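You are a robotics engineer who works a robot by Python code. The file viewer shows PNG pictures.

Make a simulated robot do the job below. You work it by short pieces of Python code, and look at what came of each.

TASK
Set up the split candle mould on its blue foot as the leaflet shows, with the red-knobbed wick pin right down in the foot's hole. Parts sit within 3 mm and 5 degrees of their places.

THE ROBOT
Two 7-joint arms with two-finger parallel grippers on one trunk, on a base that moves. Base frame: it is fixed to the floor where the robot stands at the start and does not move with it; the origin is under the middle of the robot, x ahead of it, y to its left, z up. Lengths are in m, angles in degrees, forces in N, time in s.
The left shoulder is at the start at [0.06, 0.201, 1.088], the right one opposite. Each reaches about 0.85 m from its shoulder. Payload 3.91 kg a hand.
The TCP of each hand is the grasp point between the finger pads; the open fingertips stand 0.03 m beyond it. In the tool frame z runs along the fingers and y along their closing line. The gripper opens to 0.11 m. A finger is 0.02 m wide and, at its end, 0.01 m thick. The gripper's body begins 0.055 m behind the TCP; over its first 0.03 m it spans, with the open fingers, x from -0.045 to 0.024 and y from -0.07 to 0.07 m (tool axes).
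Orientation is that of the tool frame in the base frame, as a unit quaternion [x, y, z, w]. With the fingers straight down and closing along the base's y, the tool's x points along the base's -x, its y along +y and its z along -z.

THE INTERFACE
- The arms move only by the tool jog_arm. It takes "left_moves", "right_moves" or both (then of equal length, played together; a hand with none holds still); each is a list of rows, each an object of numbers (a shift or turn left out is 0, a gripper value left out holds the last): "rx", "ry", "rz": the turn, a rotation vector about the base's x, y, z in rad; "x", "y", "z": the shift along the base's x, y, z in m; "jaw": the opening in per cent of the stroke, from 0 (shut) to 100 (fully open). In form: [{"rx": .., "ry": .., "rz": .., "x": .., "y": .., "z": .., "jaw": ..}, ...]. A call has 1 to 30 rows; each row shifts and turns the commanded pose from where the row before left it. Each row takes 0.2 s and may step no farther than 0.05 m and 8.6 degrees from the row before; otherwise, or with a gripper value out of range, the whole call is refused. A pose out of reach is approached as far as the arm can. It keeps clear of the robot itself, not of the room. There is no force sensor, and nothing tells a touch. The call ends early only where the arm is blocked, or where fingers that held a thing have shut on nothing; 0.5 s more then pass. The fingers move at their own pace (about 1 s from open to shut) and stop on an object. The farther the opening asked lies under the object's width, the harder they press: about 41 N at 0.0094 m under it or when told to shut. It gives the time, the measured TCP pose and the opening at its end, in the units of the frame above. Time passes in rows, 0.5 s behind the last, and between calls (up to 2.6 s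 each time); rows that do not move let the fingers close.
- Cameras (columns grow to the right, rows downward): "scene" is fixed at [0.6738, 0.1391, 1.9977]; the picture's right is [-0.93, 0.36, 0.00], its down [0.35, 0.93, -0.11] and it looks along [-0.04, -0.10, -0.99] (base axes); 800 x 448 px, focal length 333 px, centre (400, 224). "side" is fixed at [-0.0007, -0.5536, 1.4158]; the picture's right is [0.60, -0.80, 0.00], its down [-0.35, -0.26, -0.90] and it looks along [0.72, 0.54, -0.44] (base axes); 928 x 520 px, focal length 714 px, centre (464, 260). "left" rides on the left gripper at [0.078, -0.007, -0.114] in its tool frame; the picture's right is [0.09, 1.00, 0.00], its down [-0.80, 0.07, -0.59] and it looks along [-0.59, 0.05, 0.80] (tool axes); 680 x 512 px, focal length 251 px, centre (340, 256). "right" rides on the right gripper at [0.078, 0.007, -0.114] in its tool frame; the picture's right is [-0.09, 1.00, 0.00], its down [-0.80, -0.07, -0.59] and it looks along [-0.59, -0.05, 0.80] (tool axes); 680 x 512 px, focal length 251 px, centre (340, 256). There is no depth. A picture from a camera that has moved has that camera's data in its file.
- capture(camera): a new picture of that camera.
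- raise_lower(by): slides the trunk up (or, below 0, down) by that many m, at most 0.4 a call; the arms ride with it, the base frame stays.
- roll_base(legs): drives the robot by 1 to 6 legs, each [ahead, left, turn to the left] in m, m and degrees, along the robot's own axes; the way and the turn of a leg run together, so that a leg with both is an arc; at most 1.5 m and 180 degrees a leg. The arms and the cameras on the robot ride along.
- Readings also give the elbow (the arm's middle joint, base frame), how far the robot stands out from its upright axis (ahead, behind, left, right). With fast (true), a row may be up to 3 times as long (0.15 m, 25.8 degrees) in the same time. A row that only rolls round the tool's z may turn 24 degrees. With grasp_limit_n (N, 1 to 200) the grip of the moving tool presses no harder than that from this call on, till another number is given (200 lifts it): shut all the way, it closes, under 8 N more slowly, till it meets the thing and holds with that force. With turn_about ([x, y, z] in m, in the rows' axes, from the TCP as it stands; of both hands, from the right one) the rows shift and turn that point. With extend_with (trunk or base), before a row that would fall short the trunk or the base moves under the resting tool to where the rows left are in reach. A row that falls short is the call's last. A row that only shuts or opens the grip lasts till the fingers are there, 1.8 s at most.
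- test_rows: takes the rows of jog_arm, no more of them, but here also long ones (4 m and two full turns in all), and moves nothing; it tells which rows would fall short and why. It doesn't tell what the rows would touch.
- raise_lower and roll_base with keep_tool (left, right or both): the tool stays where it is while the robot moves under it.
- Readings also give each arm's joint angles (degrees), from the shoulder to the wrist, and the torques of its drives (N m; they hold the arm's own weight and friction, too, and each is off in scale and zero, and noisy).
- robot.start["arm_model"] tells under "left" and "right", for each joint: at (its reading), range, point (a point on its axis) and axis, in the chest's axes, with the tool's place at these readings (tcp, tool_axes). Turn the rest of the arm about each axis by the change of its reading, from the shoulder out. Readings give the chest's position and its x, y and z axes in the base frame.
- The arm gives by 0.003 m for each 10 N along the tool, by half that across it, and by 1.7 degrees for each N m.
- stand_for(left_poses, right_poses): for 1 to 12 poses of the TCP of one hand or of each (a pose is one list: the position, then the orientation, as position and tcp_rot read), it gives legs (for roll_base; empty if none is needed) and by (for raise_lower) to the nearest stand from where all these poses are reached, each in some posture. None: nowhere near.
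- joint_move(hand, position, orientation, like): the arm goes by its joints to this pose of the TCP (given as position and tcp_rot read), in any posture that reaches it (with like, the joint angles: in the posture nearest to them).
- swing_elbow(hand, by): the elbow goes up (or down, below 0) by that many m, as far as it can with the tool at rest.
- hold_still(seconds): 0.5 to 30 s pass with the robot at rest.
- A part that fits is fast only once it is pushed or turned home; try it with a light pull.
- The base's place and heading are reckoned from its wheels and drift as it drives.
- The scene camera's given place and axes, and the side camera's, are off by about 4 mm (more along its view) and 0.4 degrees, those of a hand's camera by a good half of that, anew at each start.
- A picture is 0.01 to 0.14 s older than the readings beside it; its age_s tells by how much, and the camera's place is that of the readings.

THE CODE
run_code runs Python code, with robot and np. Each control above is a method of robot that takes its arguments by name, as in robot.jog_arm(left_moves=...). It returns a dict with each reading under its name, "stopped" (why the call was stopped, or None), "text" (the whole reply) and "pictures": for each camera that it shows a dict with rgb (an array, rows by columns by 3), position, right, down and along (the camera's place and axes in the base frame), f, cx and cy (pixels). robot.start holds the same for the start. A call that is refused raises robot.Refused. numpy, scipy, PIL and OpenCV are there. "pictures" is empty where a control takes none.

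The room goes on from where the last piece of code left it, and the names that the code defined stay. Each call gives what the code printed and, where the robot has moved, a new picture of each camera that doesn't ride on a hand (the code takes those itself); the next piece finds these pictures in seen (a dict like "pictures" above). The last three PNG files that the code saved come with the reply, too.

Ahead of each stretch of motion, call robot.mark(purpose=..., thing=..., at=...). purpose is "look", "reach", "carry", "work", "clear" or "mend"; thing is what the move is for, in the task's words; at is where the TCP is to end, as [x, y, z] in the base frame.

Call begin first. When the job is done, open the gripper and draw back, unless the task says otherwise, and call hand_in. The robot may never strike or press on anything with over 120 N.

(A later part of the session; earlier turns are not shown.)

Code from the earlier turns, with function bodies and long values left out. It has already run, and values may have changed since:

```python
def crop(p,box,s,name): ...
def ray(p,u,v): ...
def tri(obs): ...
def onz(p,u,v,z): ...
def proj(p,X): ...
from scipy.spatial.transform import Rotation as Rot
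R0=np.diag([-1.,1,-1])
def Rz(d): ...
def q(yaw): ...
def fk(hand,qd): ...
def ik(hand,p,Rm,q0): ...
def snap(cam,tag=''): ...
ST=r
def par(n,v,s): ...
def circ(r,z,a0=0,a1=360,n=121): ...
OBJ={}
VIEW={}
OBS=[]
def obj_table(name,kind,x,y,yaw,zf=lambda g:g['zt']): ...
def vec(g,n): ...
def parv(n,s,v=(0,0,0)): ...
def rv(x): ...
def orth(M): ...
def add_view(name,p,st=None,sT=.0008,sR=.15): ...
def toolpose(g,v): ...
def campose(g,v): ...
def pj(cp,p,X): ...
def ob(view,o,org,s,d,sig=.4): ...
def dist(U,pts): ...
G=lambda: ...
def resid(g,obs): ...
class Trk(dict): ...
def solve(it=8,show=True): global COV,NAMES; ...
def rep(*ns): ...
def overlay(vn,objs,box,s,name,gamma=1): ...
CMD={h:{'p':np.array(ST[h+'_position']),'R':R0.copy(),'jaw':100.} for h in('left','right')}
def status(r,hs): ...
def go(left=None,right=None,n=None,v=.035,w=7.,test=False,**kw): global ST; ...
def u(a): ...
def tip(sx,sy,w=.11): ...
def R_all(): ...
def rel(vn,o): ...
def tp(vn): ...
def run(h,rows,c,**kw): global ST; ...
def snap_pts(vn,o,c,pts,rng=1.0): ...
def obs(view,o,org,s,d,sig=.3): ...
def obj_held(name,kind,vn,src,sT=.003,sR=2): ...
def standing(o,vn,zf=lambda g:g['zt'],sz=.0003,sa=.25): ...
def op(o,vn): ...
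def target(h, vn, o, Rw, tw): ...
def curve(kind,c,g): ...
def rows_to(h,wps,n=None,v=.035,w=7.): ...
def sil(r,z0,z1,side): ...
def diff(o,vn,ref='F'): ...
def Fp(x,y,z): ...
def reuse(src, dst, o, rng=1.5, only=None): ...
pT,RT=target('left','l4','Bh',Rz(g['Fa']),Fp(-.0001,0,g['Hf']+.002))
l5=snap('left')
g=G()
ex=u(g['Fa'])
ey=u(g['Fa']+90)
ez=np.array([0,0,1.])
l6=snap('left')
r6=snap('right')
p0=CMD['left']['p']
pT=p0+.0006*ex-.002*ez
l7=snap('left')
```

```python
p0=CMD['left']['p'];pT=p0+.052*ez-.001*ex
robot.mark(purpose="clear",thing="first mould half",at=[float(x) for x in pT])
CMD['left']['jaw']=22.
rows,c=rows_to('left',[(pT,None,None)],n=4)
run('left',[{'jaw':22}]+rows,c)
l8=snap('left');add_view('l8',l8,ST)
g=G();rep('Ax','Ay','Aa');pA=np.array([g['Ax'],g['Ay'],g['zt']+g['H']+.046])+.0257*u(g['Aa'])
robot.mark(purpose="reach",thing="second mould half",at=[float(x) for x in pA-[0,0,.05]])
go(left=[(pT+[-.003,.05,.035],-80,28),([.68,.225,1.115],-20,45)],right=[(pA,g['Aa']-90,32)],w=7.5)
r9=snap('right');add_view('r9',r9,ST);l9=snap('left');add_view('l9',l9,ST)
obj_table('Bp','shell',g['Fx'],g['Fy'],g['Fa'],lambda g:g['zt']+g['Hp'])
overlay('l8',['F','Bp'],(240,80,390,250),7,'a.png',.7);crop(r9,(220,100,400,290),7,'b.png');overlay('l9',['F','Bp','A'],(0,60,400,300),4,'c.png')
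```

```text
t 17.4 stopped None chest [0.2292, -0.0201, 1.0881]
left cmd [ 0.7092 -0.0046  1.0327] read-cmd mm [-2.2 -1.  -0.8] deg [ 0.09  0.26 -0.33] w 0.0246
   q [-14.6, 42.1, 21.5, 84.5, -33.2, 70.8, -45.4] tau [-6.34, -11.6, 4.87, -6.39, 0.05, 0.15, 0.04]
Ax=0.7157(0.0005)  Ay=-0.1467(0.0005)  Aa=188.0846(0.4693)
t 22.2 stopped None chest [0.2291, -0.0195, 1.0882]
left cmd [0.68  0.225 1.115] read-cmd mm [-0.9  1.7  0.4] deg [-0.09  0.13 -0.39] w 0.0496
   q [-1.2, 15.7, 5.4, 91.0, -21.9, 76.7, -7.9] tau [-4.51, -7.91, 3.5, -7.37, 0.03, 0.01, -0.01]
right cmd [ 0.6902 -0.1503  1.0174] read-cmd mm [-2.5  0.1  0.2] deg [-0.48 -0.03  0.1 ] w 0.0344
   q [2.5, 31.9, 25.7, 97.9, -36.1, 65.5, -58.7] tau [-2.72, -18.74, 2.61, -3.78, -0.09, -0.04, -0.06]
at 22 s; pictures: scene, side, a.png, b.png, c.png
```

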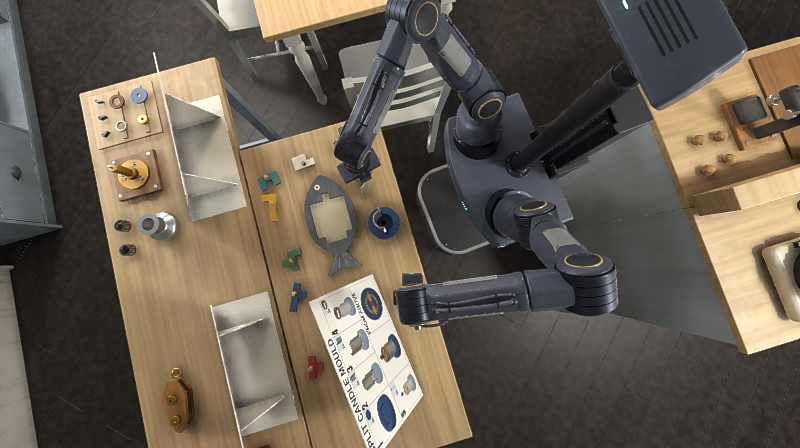

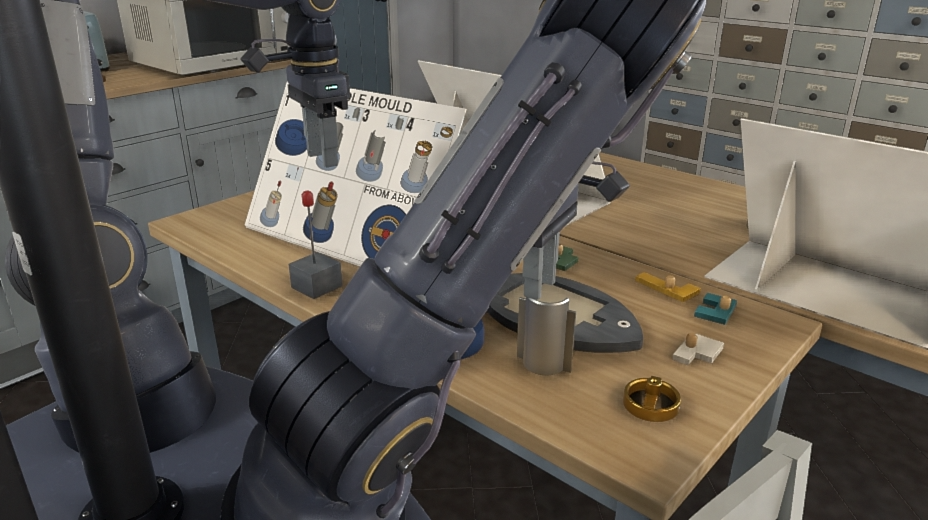

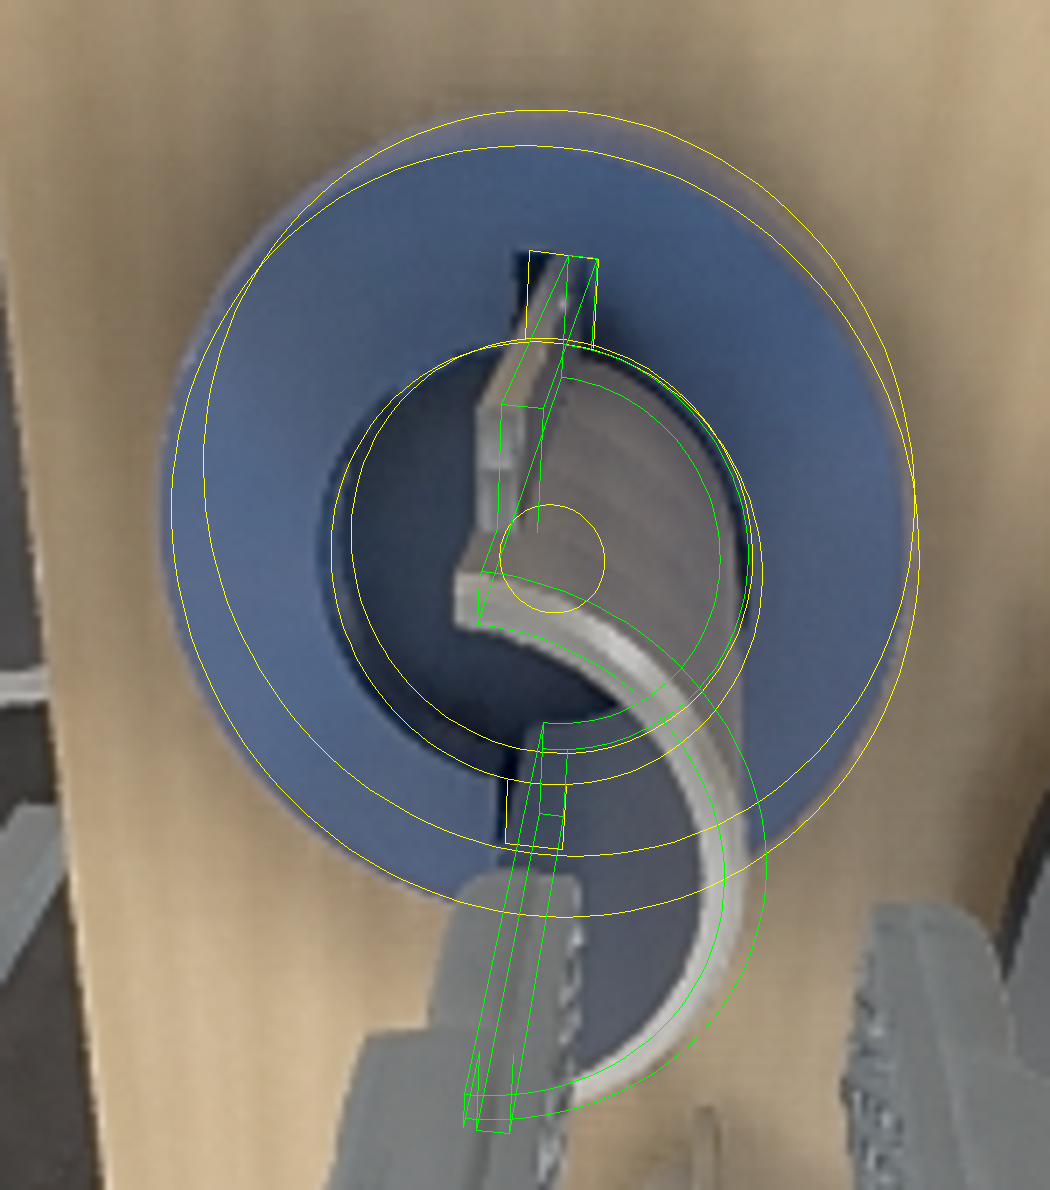

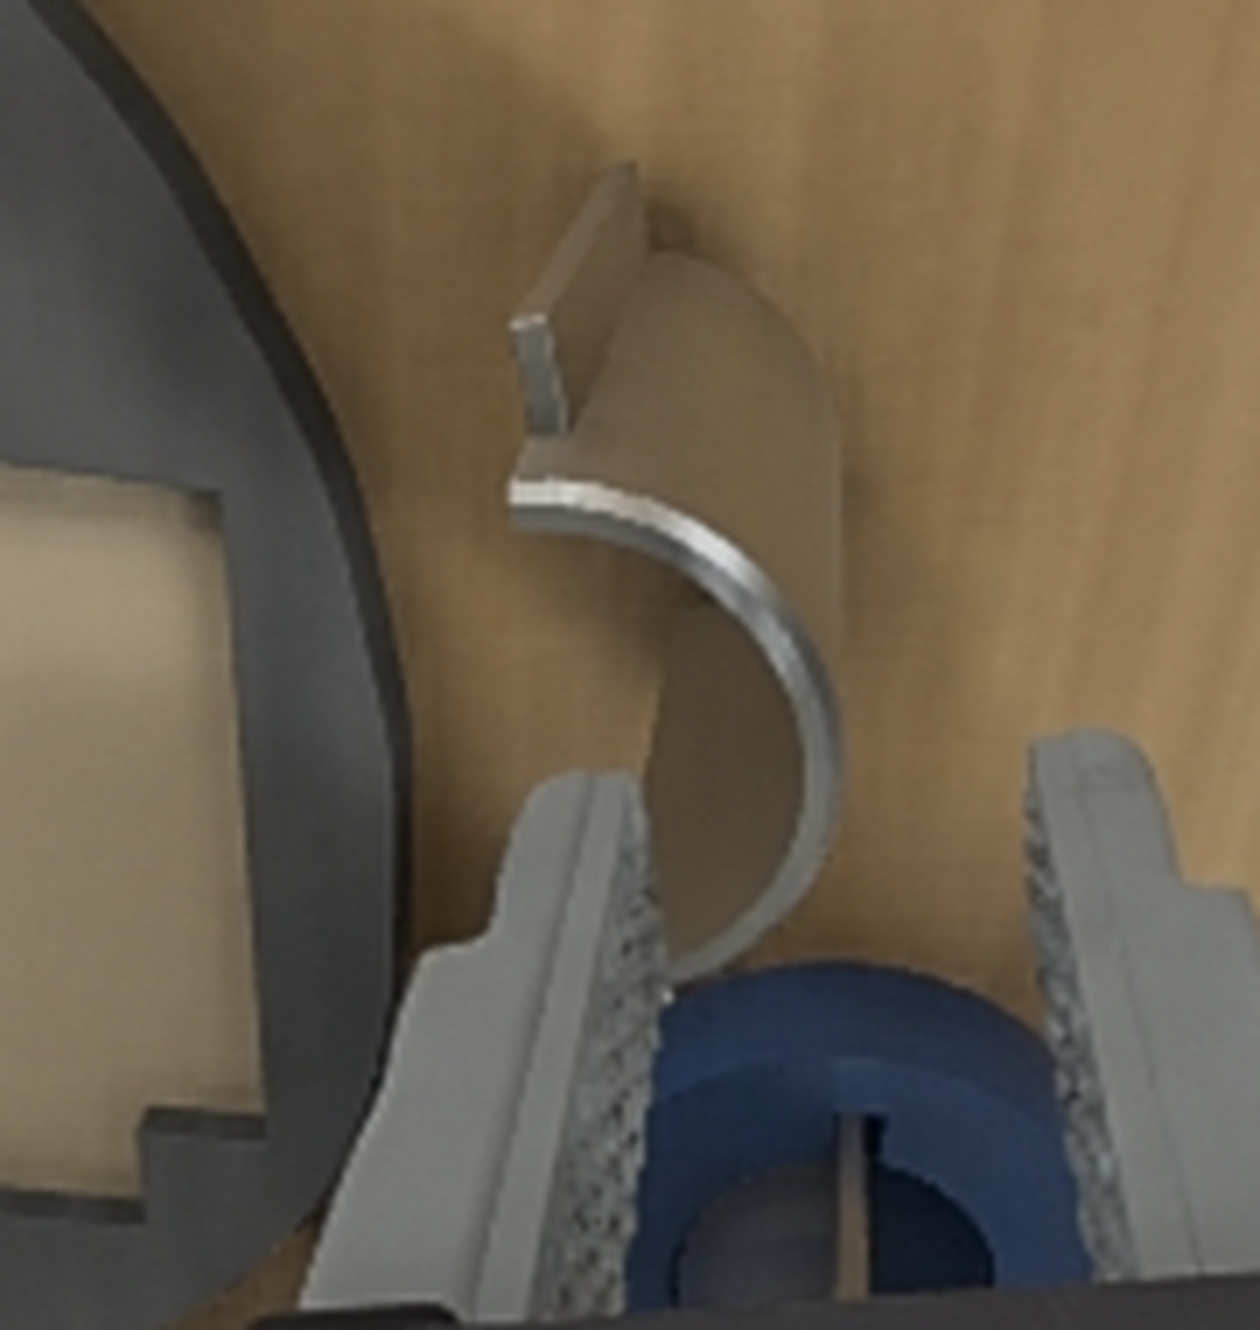

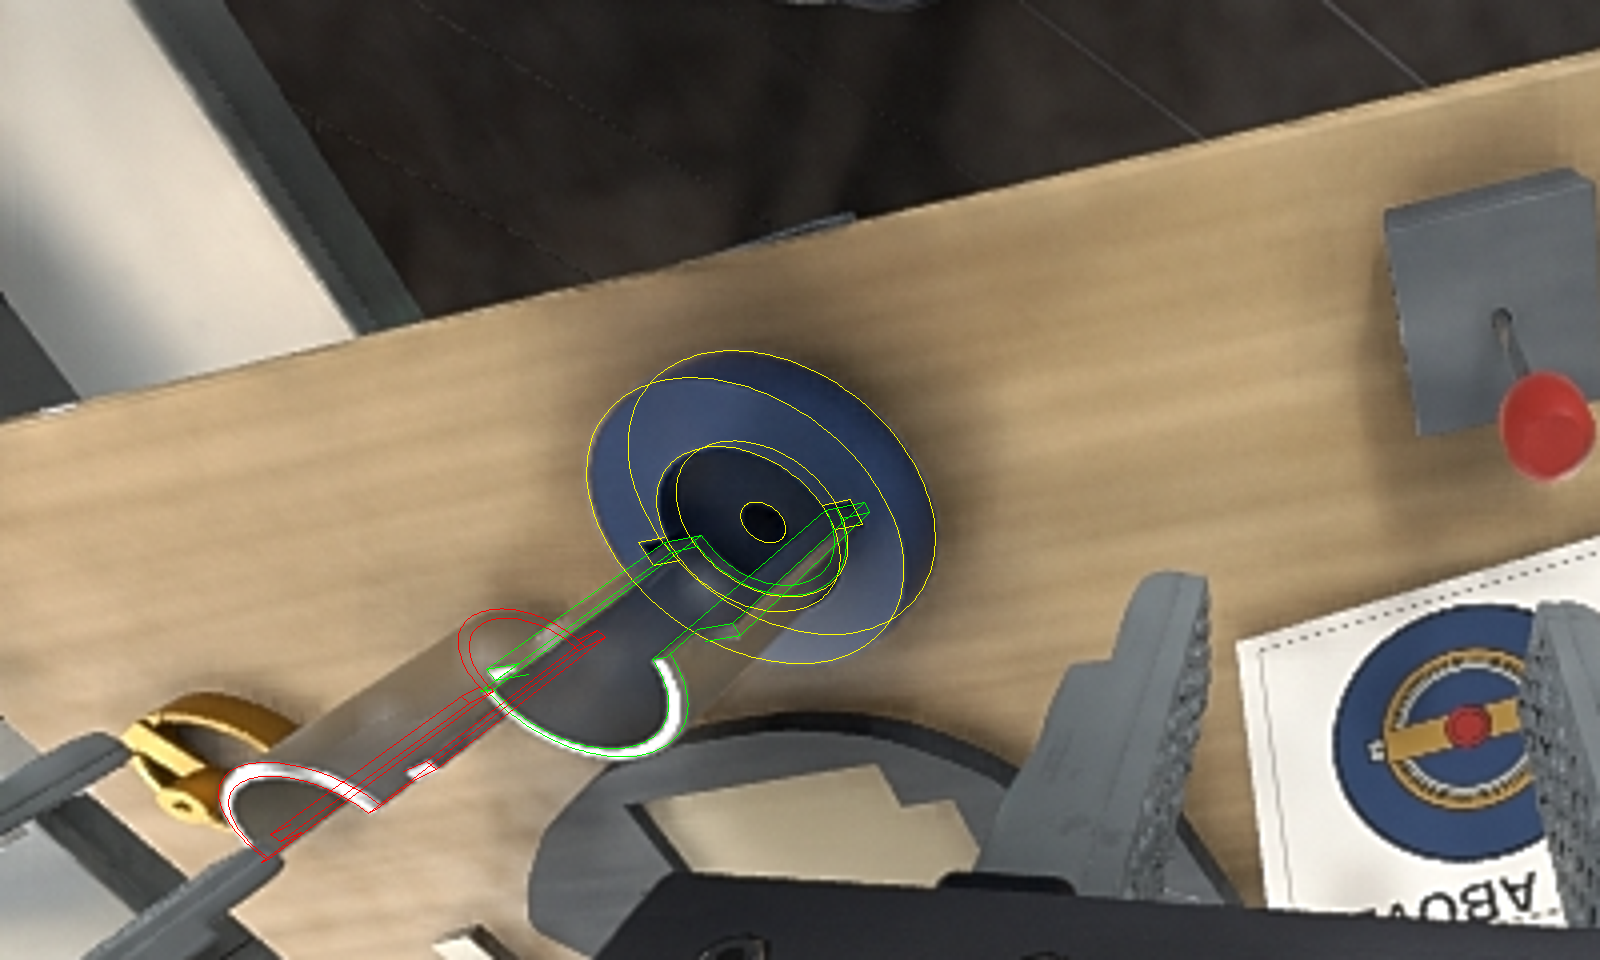

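```python
obs('l8','Bp',(240,80),7,{'to':[(520,580),(590,608),(660,660),(720,745),(745,860),(725,970),(670,1055),(600,1100)],'ti':[(500,634),(560,660),(620,705),(675,780),(702,870),(688,960),(645,1035),(595,1072)],'fts+':(476,404),'tis+':(455,623),'tos+':(456,571),'fts_frs+':[(476,440),(476,500)],'tis_bis-':[(521,760),(505,830)]})
obs('l8','F',(240,80),7,{'top':[(160,520),(182,660),(250,780),(340,860),(420,897),(820,810),(880,700),(908,570)],'bot':[(430,125),(520,108),(640,125)],'ch':[(360,425),(318,530),(330,640),(390,730),(470,778)],'s-+':(516,251),'s--':(497,843),'e--':[(497,800),(496,825)]})
obs('r9','A',(220,100),7,{'to':[(560,480),(640,495),(720,535),(790,615),(835,710),(840,810),(805,895),(740,955),(690,980)],'ti':[(560,530),(630,548),(700,587),(760,655),(800,735),(802,815),(770,890),(715,940)],'fts+':(509,321),'ftb+':(545,314),'frs+':(529,437),'tis+':(513,530),'tos+':(507,482),'fbb+':(636,161),'bo':[(700,258),(750,285),(800,340)],'tis_bis-':[(658,700),(648,750)],'fts_fbs+':[(590,200),(550,262)],'fts_frs+':[(516,360),(524,410)]})
obs('r9','F',(220,100),7,{'bot':[(740,975),(820,960),(900,965),(980,993)],'top':[(740,1065),(840,1054),(940,1072)],'s--':(888,1117)})
obs('r9','Bp',(220,100),7,{'fts_fbs-':[(864,1160),(868,1260)],'ftb_fbb-':[(838,1160),(836,1260)]})
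ob('r9','tool',(220,100),7,{tip(1,-1,.0344):(632,772),tip(1,1,.0344):(1033,739),tip(-1,-1,.0344):(668,960)},.5)
obs('l9','F',(0,60),4,{'top':[(588,470),(610,560),(810,662),(870,645),(620,402)],'bot':[(730,351),(820,378),(900,450),(935,535)],'hole':[(741,518),(757,502),(785,527),(770,543)]},.45)
obs('l9','A',(0,60),4,{'to':[(221,795),(240,768),(280,763),(330,775),(362,795)],'ti':[(234,800),(250,780),(290,777),(340,795)]},.5)
obs('l9','Bp',(0,60),4,{'to':[(540,735),(600,757),(660,747),(686,705)],'ti':[(550,728),(605,745),(650,735),(668,700)]},.5)
solve();R_all();rep('Ax','Ay','Aa');rep('rightT0','rightT1','rightT2','rightR0','rightR1','rightR2');tp('r1');tp('r9');print(rel('r9','A'));diff('Bp','l8')
```

```text
rms 1.0385697331659975
  big ('l1', 'F', 'bot') [-0.2  0.  -1.5 -2. ]
  big ('sd', 'G', 'bo') [-0.1  0.4 -0.5 -1.6 -1.7]
  big ('l2', 'F', 'top') [ 0.6 -0.  -0.1 -0.1  0.  -0.3 -0.1 -0.1  0.9 -0.2 -0.2 -0.2  1.2]
  big ('l2', 'F', 'bot') [-1.5 -0.2 -0.1  0.1]
  big ('l3', 'F', 'top') [-0.3  0.   0.  -0.2 -0.  -0.3 -0.2 -0.2 -0.1  1.4  1.2 -0.4]
  big ('l3', 'F', 'bot') [ 1.5 -0.1 -0.  -0.1]
  big ('l3', 'F', 'floor') [-0.3  0.8 -0.3  0.6]
  big ('l4', 'F', 'top') [ 0.5 -0.4 -0.6  0.5  1.4  1.1 -0.6  0.9 -0.5 -0.4  1.7 -0.2 -0.3 -0.1]
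  big ('l4', 'F', 'bot') [ 0.2  0.2 -0.1  0.2 -1. ]
  big ('l4', 'Bh', 'to') [ 0.1  0.1  0.1 -0.8]
  big ('l5', 'F', 'top') [ 1.  -0.1 -0.2 -0.2  1.2 -0.2 -0.4  1.  -0.5 -0.6  1.7 -0.1 -0.   0. ]
  big ('l5', 'F', 'bot') [ 0.2  0.4 -0.2  0.2 -1.4]
  big ('l5', 'F', 'ch') [-1.4 -0.2  0.2 -0.   0.1 -0.   0.1  0.1 -0.  -0.2]
  big ('l5', 'Bh', 'to') [ 0.2  0.1  0.1 -0.8]
  big ('l6', 'F', 'top') [-0.7 -0.2 -0.2 -0.3  1.2  0.9 -0.3  0.  -0.3 -0.3  1.6  0.   0.2 -0.1]
  big ('l6', 'F', 'bot') [ 0.4  0.3 -1.1  0.3 -1.2]
  big ('l6', 'F', 'ch') [-1.3  0.3  0.3  0.2 -0.1 -0.1  0.4  0.3  0.1  0.1]
  big ('l6', 'Bh', 'to') [ 0.2  0.1  0.1 -0.8]
  big ('l7', 'F', 'top') [ 0.7 -0.2 -0.3 -0.3  1.   0.7 -0.5  0.7 -0.6 -0.7  1.7 -0.2 -0.  -0.3]
  big ('l7', 'F', 'ch') [-1.3 -0.   0.2  0.2 -0.1 -0.2  0.6  0.2 -0.  -0.1]
  big ('l7', 'Bh', 'to') [ 0.2  0.1  0.1 -0.8]
  big ('l8', 'F', 'top') [-0.5 -0.3  0.9  0.9 -0.3  1.2 -0.2 -0.4]
  big ('l8', 'F', 'ch') [ 0.1  0.1 -0.   0.9 -0.1]
  big ('l9', 'F', 'top') [-0.2  1.5 -0.1 -0.  -0. ]
zt=0.8619(0.0009)  Rf=0.0528(0.0001)  Hf=0.0273(0.0003)  Rc=0.0306(0.0001)  Rp=0.0294(0.0002)  Hp=0.0175(0.0003)  sw=0.0045(0.0001)  Rs=0.0409(0.0001)  Rh=0.0077(0.0001)
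Ro=0.0287(0.0001)  Ri=0.0246(0.0001)  H=0.1089(0.0004)  Hfl=0.0928(0.0004)  Rfl=0.0396(0.0001)  tf=0.0039(0.0001)  cz=0.0019(0.0001)
Fx=0.6806(0.0003)  Fy=-0.0032(0.0003)  Fa=-4.3644(0.1331)  Bx=0.6720(0.0003)  By=0.0800(0.0003)  Ba=105.4738(0.2433)
leftT0=-0.0009(0.0004)  leftT1=-0.0015(0.0003)  leftT2=0.0025(0.0008)  leftR0=0.1104(0.0766)  leftR1=-0.0159(0.0836)  leftR2=0.2466(0.0993)  fw=0.0099(0.0001)  fl=0.0300(0.0006)  fo=0.0010(0.0001)
Ax=0.7156(0.0004)  Ay=-0.1471(0.0004)  Aa=188.2817(0.2307)
rightT0=0.0012(0.0004)  rightT1=-0.0002(0.0004)  rightT2=-0.0018(0.0008)  rightR0=-0.2139(0.0991)  rightR1=-0.0423(0.1046)  rightR2=0.0443(0.1079)
tool est [ 0.6503 -0.163   1.24  ] yaw,tilts [-0.2463  0.1627 -0.0733]
tool est [ 0.6872 -0.1487  1.0184] yaw,tilts [98.2139 -0.1828 -0.272 ]
(array([[ 0.0012,  1.    ,  0.0052],
       [ 1.    , -0.0012, -0.0025],
       [-0.0025,  0.0052, -1.    ]]), array([ 0.0016, -0.0279,  0.1566]))
Bp in F mm/yaw/lean [-0.47  0.03 17.48  0.06  0.    0.  ] +- [0.18 0.31 0.27 0.25 0.   0.  ]
at 22 s; pictures: none, as the robot has not moved
```

```python
g=G();Rt,tt=toolpose(g,VIEW['r9']);des=np.array([g['Ax'],g['Ay'],g['zt']+g['H']-.005])+.0258*u(g['Aa'])
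p=CMD['right']['p']+des-tt+[-.0003,.0002,0]
rows,c=rows_to('right',[(p,g['Aa']-90-.1,16)],n=5);c['jaw']=0.
run('right',rows+[{'jaw':0}],c,grasp_limit_n=25)
r10=snap('right');add_view('r10',r10,ST)
overlay('r10',['A'],(250,110,400,300),7,'a.png');crop(r10,(250,110,400,300),7,'b.png')
```

```text
t 24.8 stopped None chest [0.2292, -0.0195, 1.0881]
right cmd [ 0.6927 -0.1522  0.9648] read-cmd mm [-1.1  1.2 -0. ] deg [-0.1   0.24  0.17] w 0.0053
   q [3.5, 37.1, 22.9, 100.2, -39.6, 58.2, -57.0] tau [-3.23, -20.34, 2.71, -3.75, -0.18, -0.1, -0.03]
at 25 s; pictures: scene, side, a.png, b.png
```

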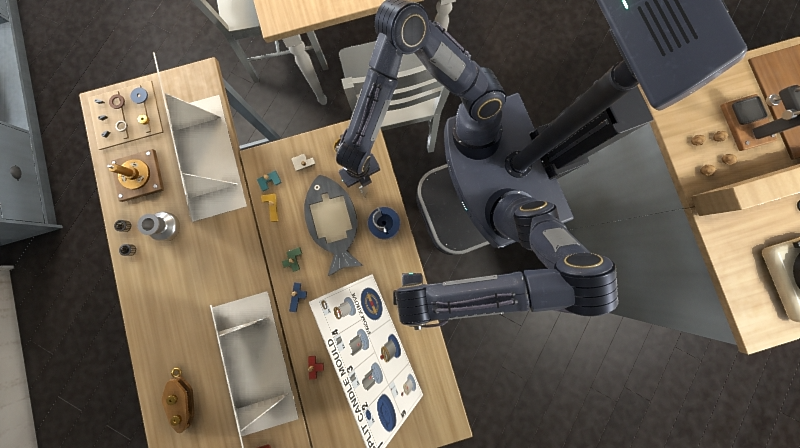

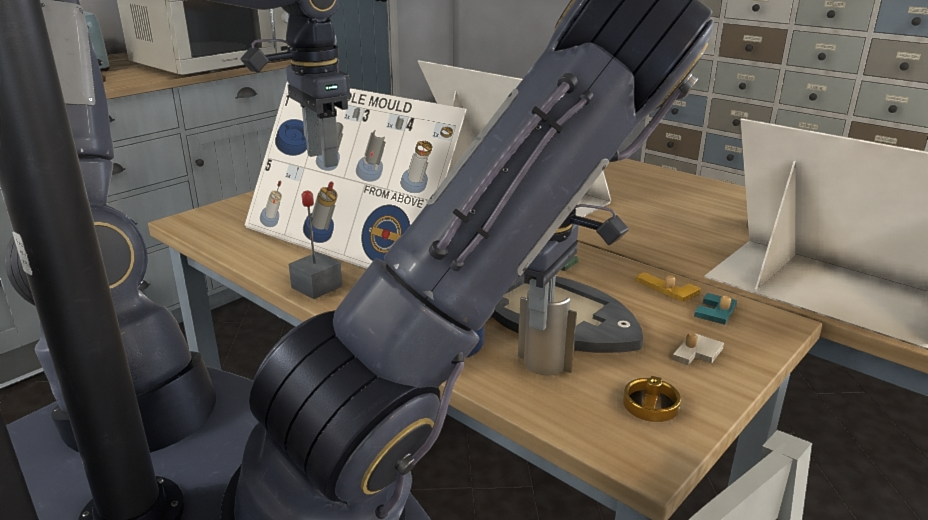

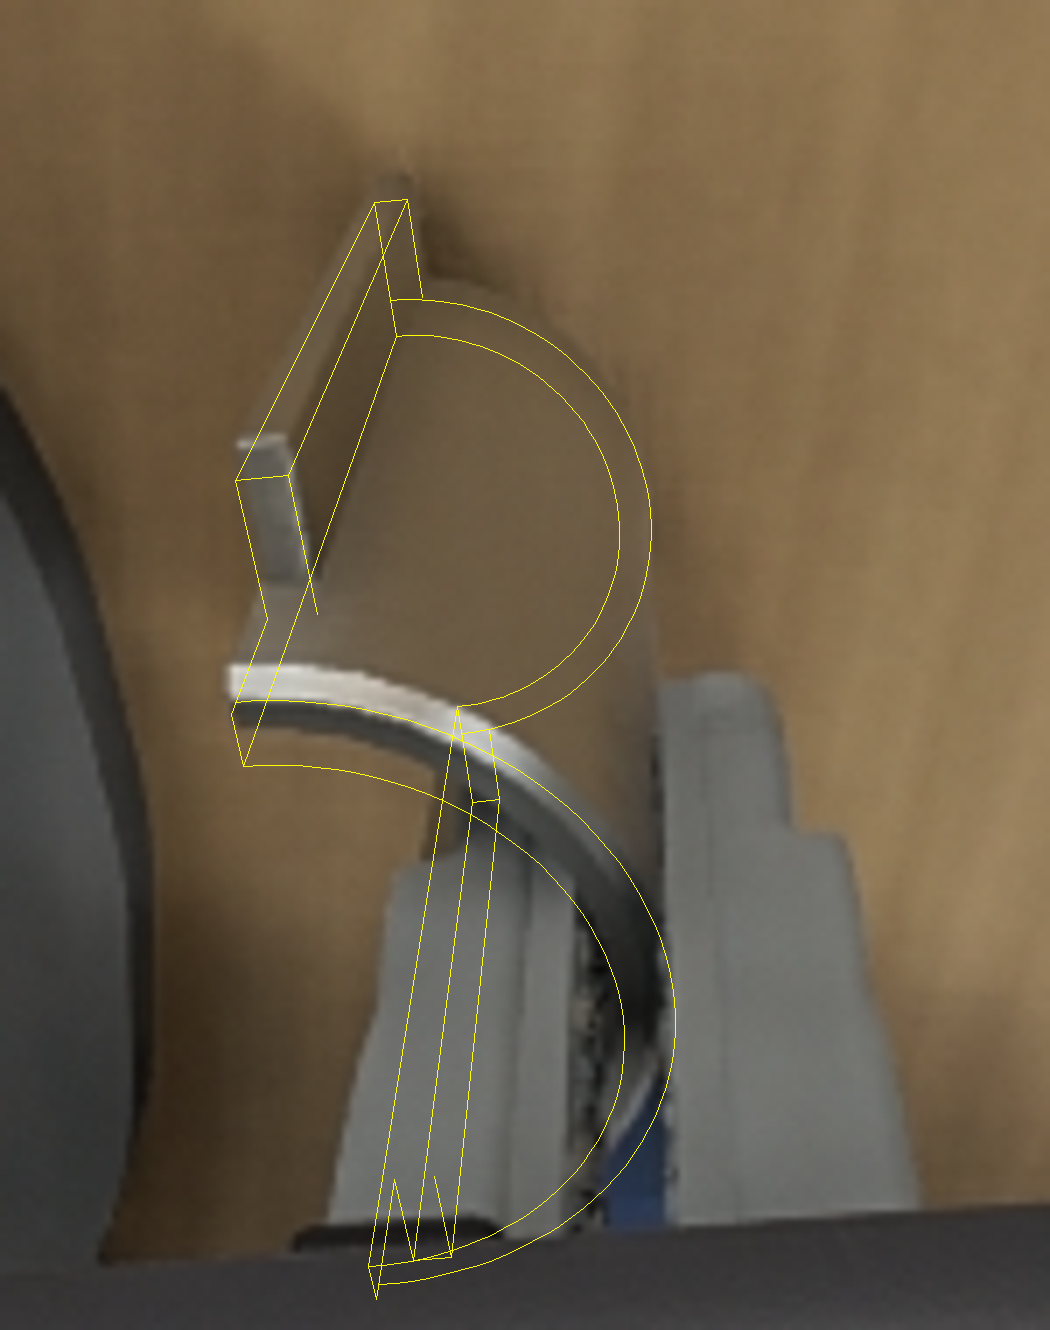

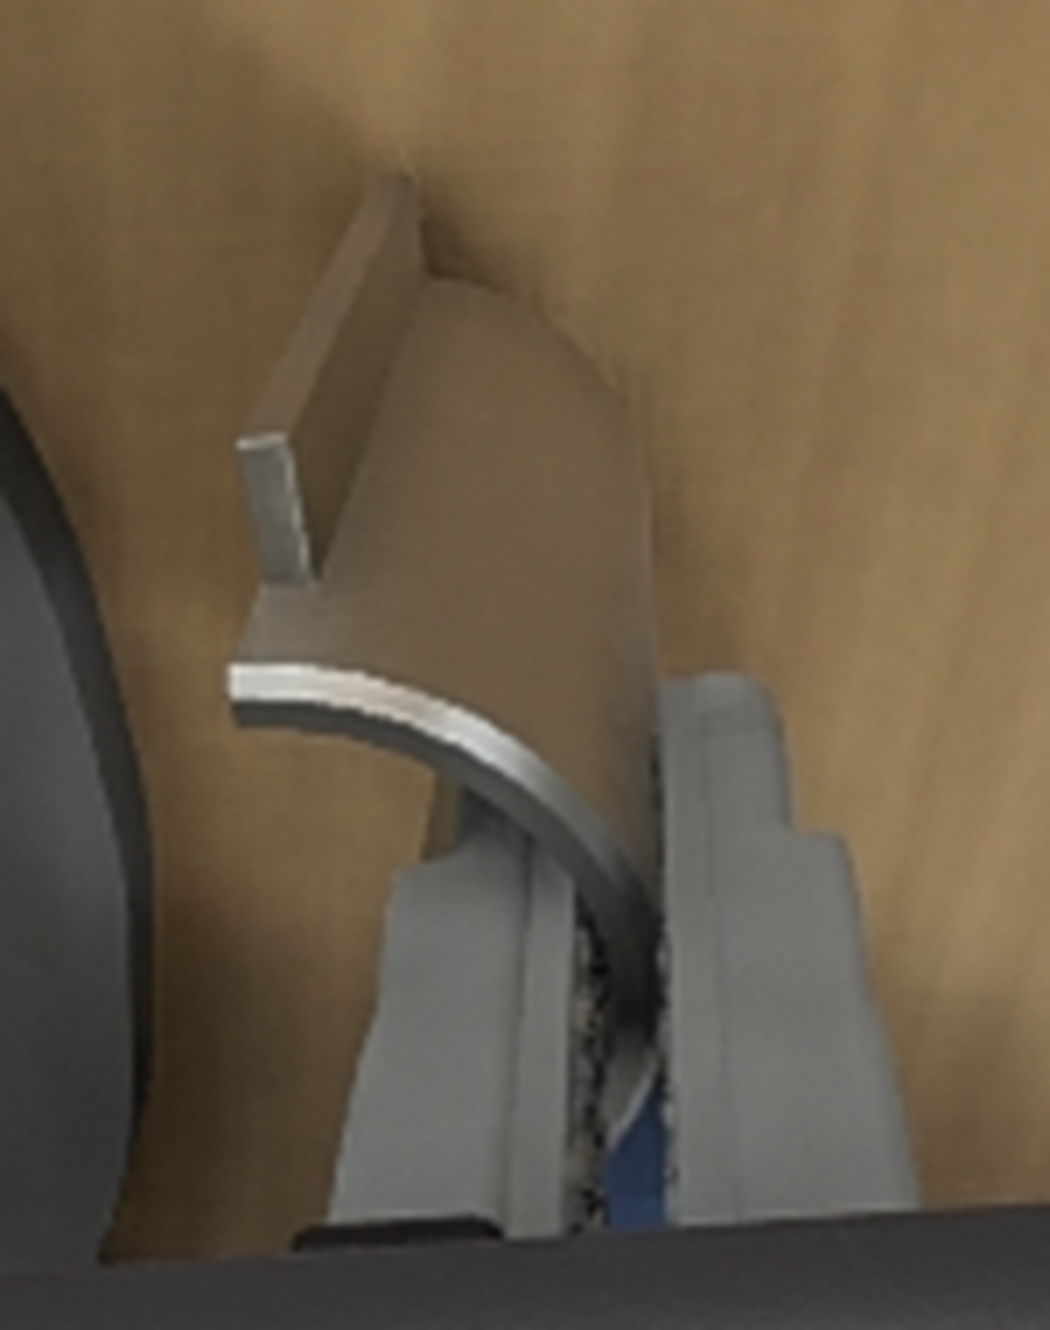

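```python
obj_held('Ah','shell','r10','A');standing('Ah','r10')
A10={'to':[(300,663),(380,680),(460,713),(530,768)],'ti':[(290,728),(350,738),(410,758)],'fts+':(236,440),'ftb+':(286,433),'frs+':(263,587),'tis+':(237,728),'tos+':(227,665),'fbb+':(412,175),'bo':[(470,282),(520,303),(580,355)],'fts_frs+':[(245,490),(256,550)],'tis_bis-':[(432,790),(424,845)],'fts_fbs+':[(355,230),(315,300),(270,380)]}
ob('r10','Ah',(250,110),7,A10);solve(show=False)
OBS[:]=[o for o in OBS if o[0]!='r10'];obs('r10','Ah',(250,110),7,A10)
ob('r10','tool',(250,110),7,{tip(1,1,.0053):(662,682)},.5)
solve(show=False);tp('r10');op('Ah','r10');print(rel('r10','Ah'))
g=G();RA=Rz(g['Fa']+180);p0=CMD['right']['p']
w1=target('right','r10','Ah',Rz(g['Fa']+183),Fp(-.014,-.098,.047));w2=target('right','r10','Ah',RA,Fp(-.014,-.025,.042));w3=target('right','r10','Ah',RA,Fp(-.006,0,g['Hf']+.007))
print(p0,w1[0],w2[0],w3[0],Rot.from_matrix(w3[1]@R0.T).as_euler('zyx',degrees=True))
robot.mark(purpose="carry",thing="second mould half",at=[float(x) for x in target('right','r10','Ah',RA,Fp(0,0,g['Hp']))[0]])
go(right=[(p0+[-.004,.001,.022],None,None),(*w1,None),(*w2,None),(*w3,None)],v=.02)
r11=snap('right');add_view('r11',r11,ST);l11=snap('left');add_view('l11',l11,ST);VIEW['l11']['holder']='r11'
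overlay('r11',['F','Ah','Bp'],(220,90,400,300),6,'a.png',.7);crop(r11,(220,90,400,300),7,'b.png');crop(l11,(80,130,250,260),8,'c.png')
```

```text
tool est [ 0.6905 -0.1524  0.9658] yaw,tilts [98.1162  0.102  -0.0556]
Ah pos [ 0.7161 -0.1497  0.8618] yaw -173.10 lean [ 0.21 -0.03]
(array([[-0.0213,  0.9998,  0.0017],
       [ 0.9998,  0.0213, -0.0016],
       [-0.0016,  0.0016, -1.    ]]), array([ 0.0009, -0.0259,  0.1039]))
[ 0.6927 -0.1522  0.9648] [ 0.6354 -0.0986  1.0117] [ 0.6411 -0.0244  1.0067] [ 0.6509 -0.0001  0.999 ] [86.9205 -0.1972 -0.0665]
t 27.8 stopped None chest [0.2303, -0.0207, 1.0869]
right cmd [ 0.6509 -0.0001  0.999 ] read-cmd mm [-2.  -1.1 -0.3] deg [-0.1   0.04  0.  ] w 0.0053
   q [-17.4, 43.0, 25.0, 95.4, -36.9, 63.7, -26.5] tau [-2.94, -20.42, 2.51, -3.92, -0.23, -0.13, -0.08]
at 28 s; pictures: scene, side, a.png, b.png, c.png
```

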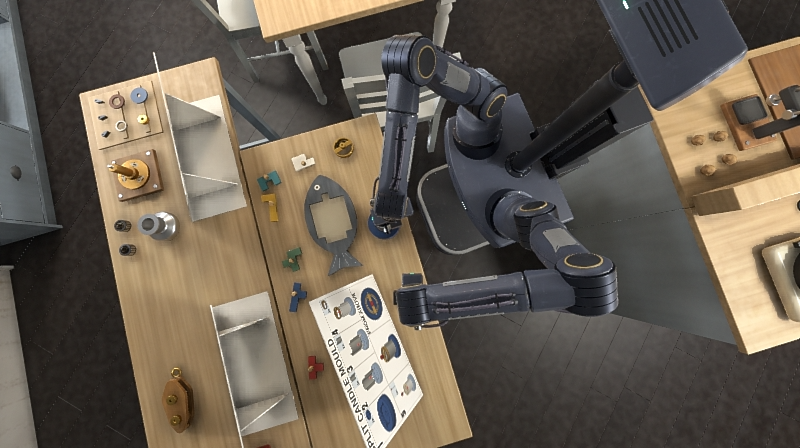

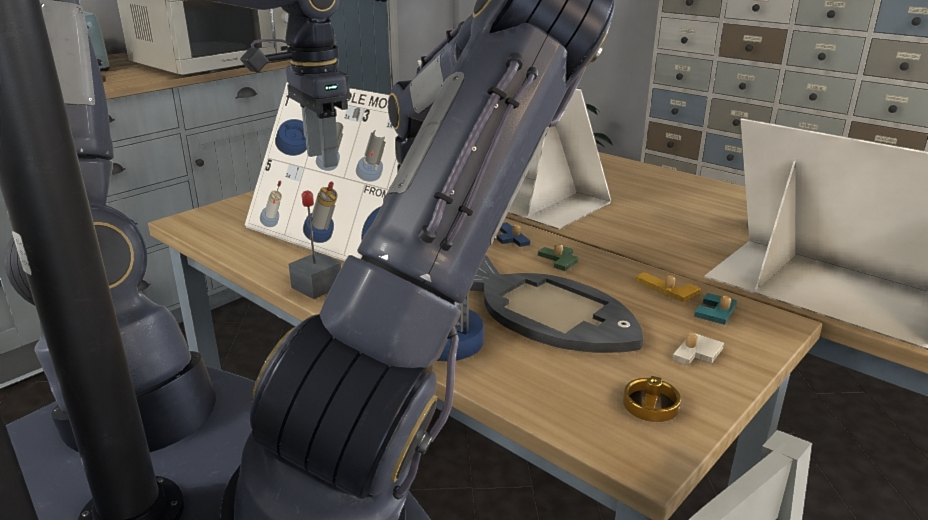

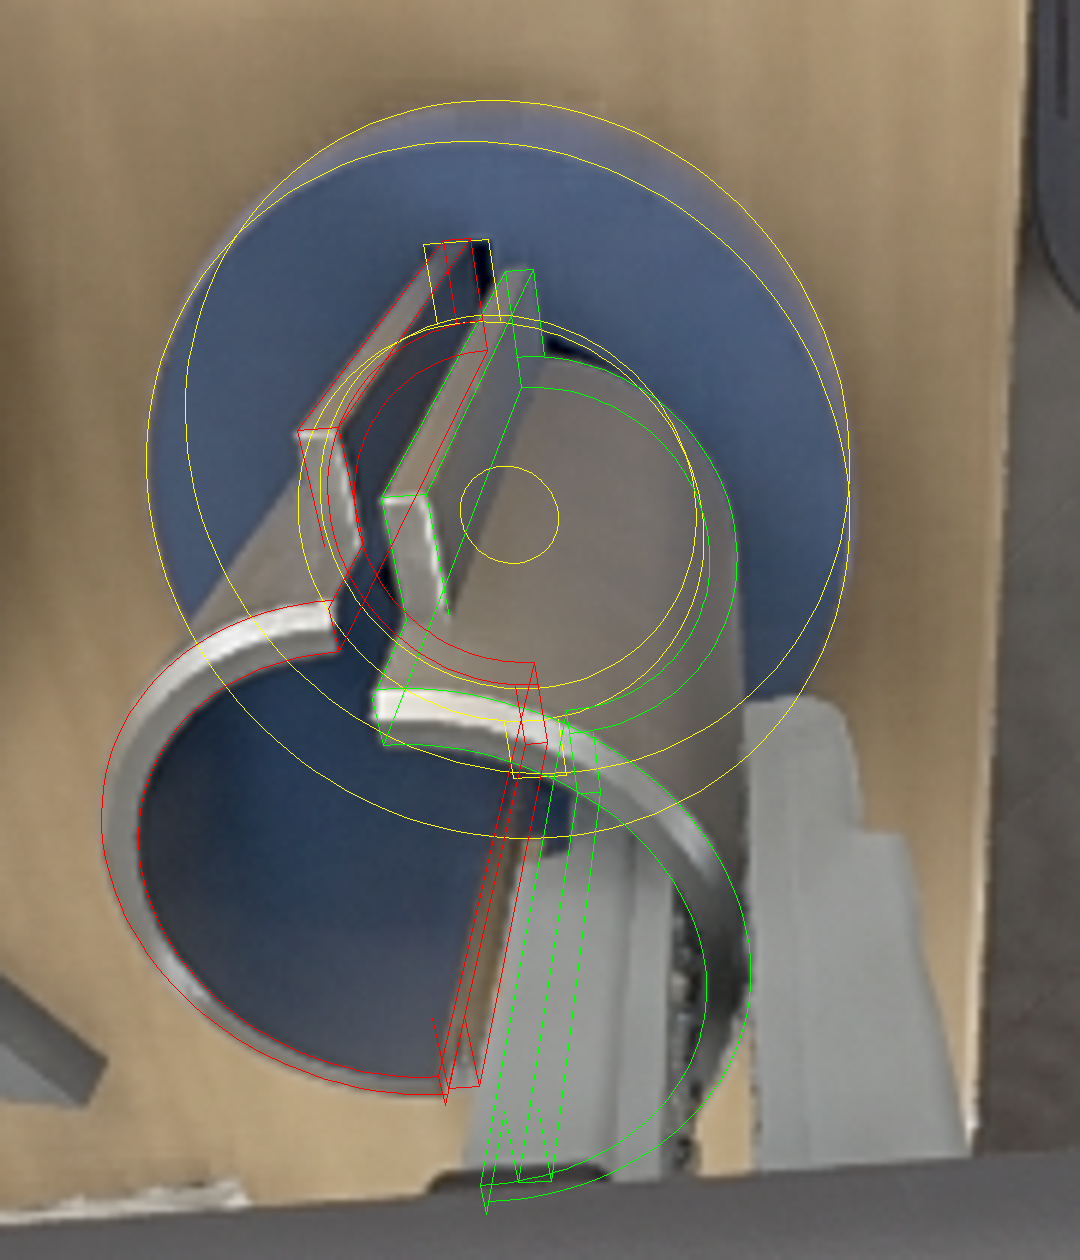

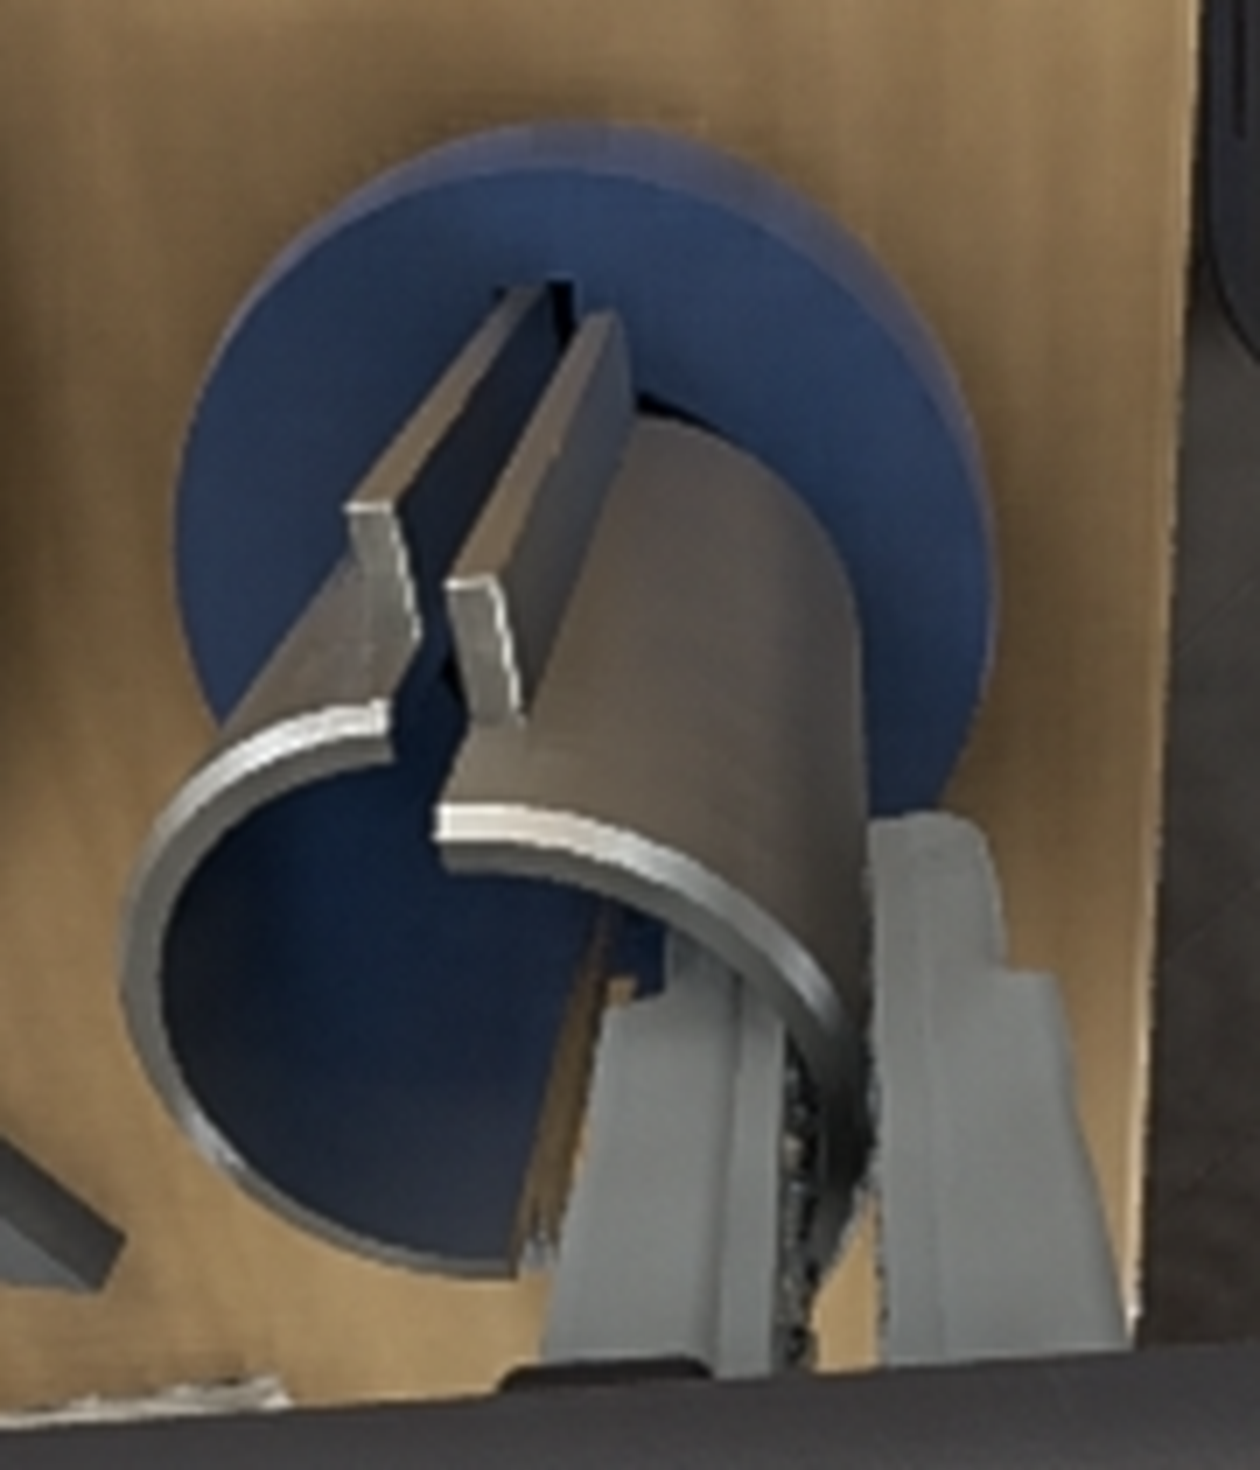

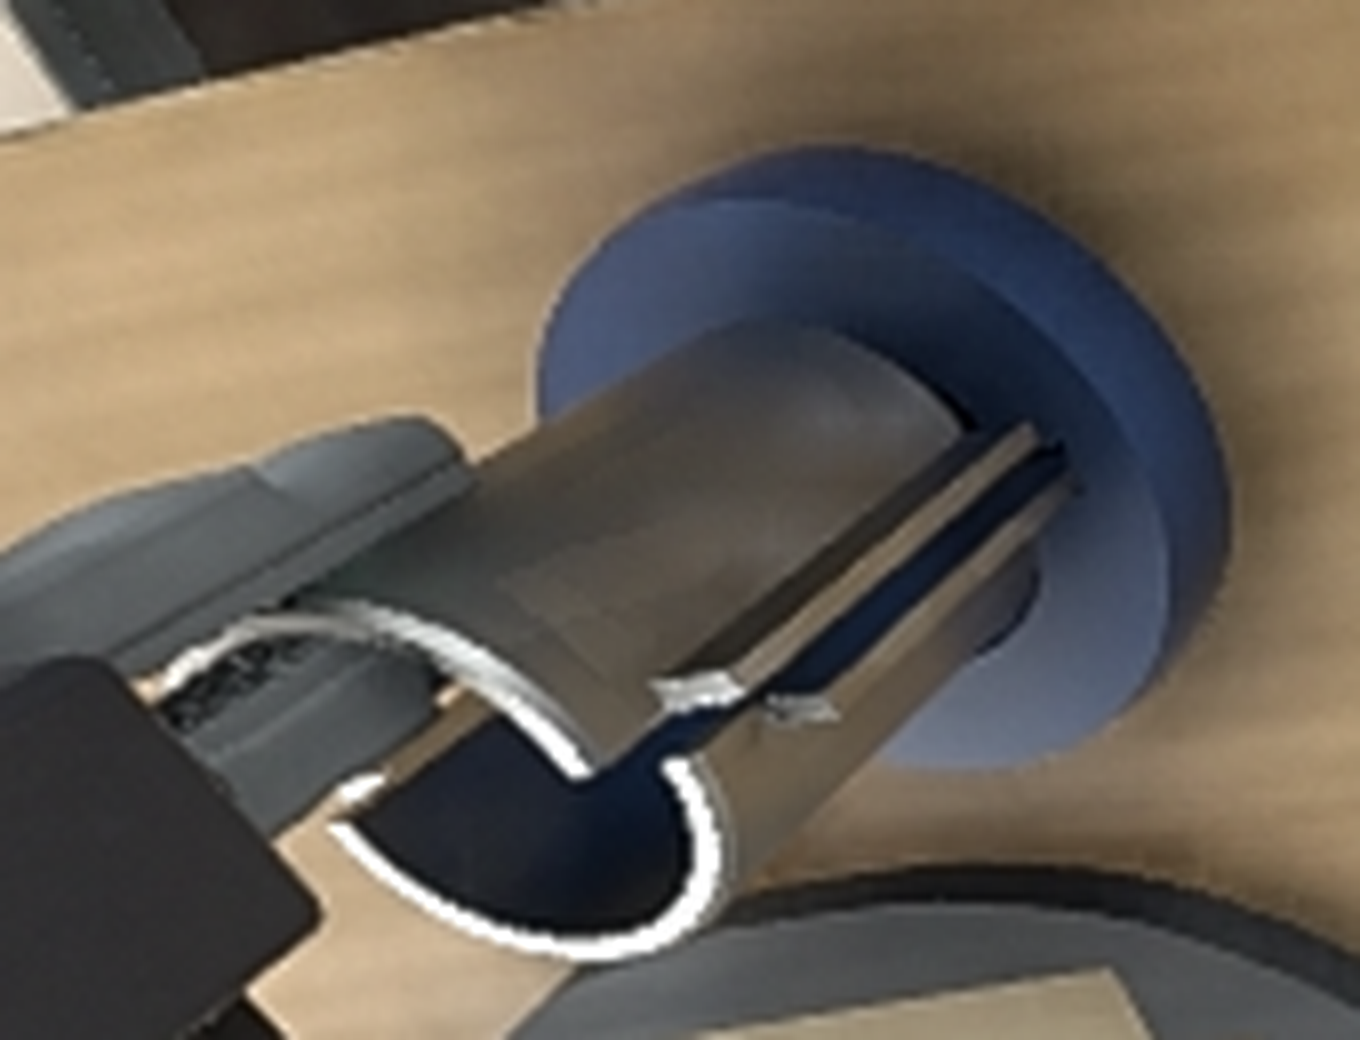

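```python
obs('r11','F',(220,90),7,{'top':[(205,400),(176,500),(177,600),(205,700),(370,215),(460,178),(560,168),(680,187),(965,780),(990,690)],'bot':[(460,140),(560,118),(670,130),(780,177)],'s--':(572,281),'s+-':(493,287),'e--':[(575,300),(578,325)]})
obs('r11','Bp',(220,90),7,{'to':[(340,704),(260,730),(190,790),(135,880),(120,970),(140,1080),(200,1170),(290,1235),(400,1272),(480,1279)],'ti':[(340,765),(270,795),(205,850),(168,930),(163,1010),(190,1100),(260,1180),(360,1235),(460,1255)],'ftb-':(345,506),'fts-':(390,502),'frs-':(422,637),'tis-':(394,757),'tos-':(386,702),'tos+':(517,1278),'fts_fbs-':[(500,350),(440,432)],'ftb_fbb-':[(460,355),(400,432)],'fts_frs-':[(398,540),(413,600)]})
obs('r11','Ah',(220,90),7,{'to':[(510,802),(590,820),(670,853),(740,908)],'ti':[(500,868),(560,878),(620,900)],'fts+':(444,580),'ftb+':(497,574),'frs+':(472,727),'tis+':(446,870),'tos+':(434,805),'fbb+':(619,311),'fbs+':(588,314),'bo':[(670,420),(730,443),(790,490),(835,555)],'fts_frs+':[(454,630),(465,690)],'fts_fbs+':[(560,365),(520,440),(478,517)]})
obs('l11','F',(80,130),8,{'top':[(538,380),(560,300),(620,232),(740,198),(850,215),(1130,470),(1168,580),(1080,745),(1000,768),(930,762)],'bot':[(760,155),(840,143),(960,175),(1080,260),(1190,400),(1230,530)]},.4)
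obs('l11','Ah',(80,130),8,{'bo':[(800,325),(880,362),(940,410)],'fbb-':(1028,421),'fbs-':(1040,437),'fts-':(745,693),'ftb-':(728,673),'tis-':(577,780),'to':[(330,603),(420,622),(510,680)],'ti':[(500,710),(545,750)],'fts_fbs-':[(980,490),(900,560),(800,647)]},.4)
obs('l11','Bp',(80,130),8,{'ti':[(400,865),(480,915),(580,936),(660,915),(692,850)],'to':[(390,888),(480,940),(560,960)],'tis+':(660,762),'fts_fbs+':[(1010,522),(930,595),(860,660)]},.5)
solve(show=False);tp('r11');diff('Ah','r11');diff('Bp','r11');diff('Ah','r11','Bp');rep('Hf','Hp','sw','tf','Rp','Ro')
```

```text
tool est [0.6481 0.0014 0.9984] yaw,tilts [86.7263 -0.1279 -0.2006]
Ah in F mm/yaw/lean [ -6.65   1.27  32.98 179.87  -0.06   0.12] +- [0.14 0.14 0.33 0.18 0.11 0.1 ]
Bp in F mm/yaw/lean [-0.23 -0.13 17.38 -0.09  0.    0.  ] +- [0.14 0.17 0.23 0.17 0.   0.  ]
Ah in Bp mm/yaw/lean [ -6.42   1.38  15.6  179.96  -0.06   0.12] +- [0.17 0.18 0.25 0.18 0.11 0.1 ]
Hf=0.0272(0.0002)  Hp=0.0174(0.0002)  sw=0.0045(0.0001)  tf=0.0039(0.0001)  Rp=0.0294(0.0002)  Ro=0.0287(0.0001)
at 28 s; pictures: none, as the robot has not moved
```

```python
p0=CMD['right']['p']
go(right=[(p0+.0055*ex-.0013*ey-.002*ez,None,None),(p0+.0067*ex-.0013*ey-.0032*ez,None,None)],n=5)
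def chkA(n,skipbot=False):
    p=snap('right');add_view(n,p,ST);g=G()
    for rg in(2.5,1.2):
        reuse('r11',n,'F',rg,only=['top','bot']);reuse('r11',n,'Ah',1,only=['to','ti','fts_frs+']);solve(show=False)
    obj_table('Bp'+n,'shell',g['Bpx'],g['Bpy'],g['Bpa'],lambda g:g['zt']+g['Hp'])
    reuse('r11',n,'Bp',2,only=['to','ti','ftb_fbb-'])
    OBS[:]=[(o[0],'Bp'+n)+o[2:] if o[:2]==(n,'Bp') else o for o in OBS];solve(show=False)
    tp(n);diff('Ah',n);diff('Bp'+n,n);overlay(n,['F','Ah','Bp'+n],(220,90,400,300),6,'a.png',.7);crop(p,(220,90,400,300),6,'b.png')
    crop(snap('left'),(80,130,250,260),7,'c.png')
chkA('r12')
```

```text
t 29.1 stopped None chest [0.2302, -0.0208, 1.0869]
right cmd [ 0.6575 -0.0019  0.9958] read-cmd mm [-2.3 -0.5  1.1] deg [-0.02  0.12  0.  ] w 0.0053
   q [-17.0, 43.6, 24.7, 94.4, -37.1, 63.8, -27.4] tau [-2.88, -19.88, 2.74, -4.5, -0.15, -0.06, -0.08]
tool est [ 0.6552 -0.0007  0.9961] yaw,tilts [86.8715 -0.1833 -0.1705]
Ah in F mm/yaw/lean [  0.64  -0.2   30.49 179.97  -0.1    0.1 ] +- [0.17 0.16 0.48 0.24 0.16 0.15]
Bpr12 in F mm/yaw/lean [-0.02 -0.5  17.37  0.82  0.    0.  ] +- [0.32 0.35 0.23 0.48 0.   0.  ]
at 29 s; pictures: scene, side, a.png, b.png, c.png
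```

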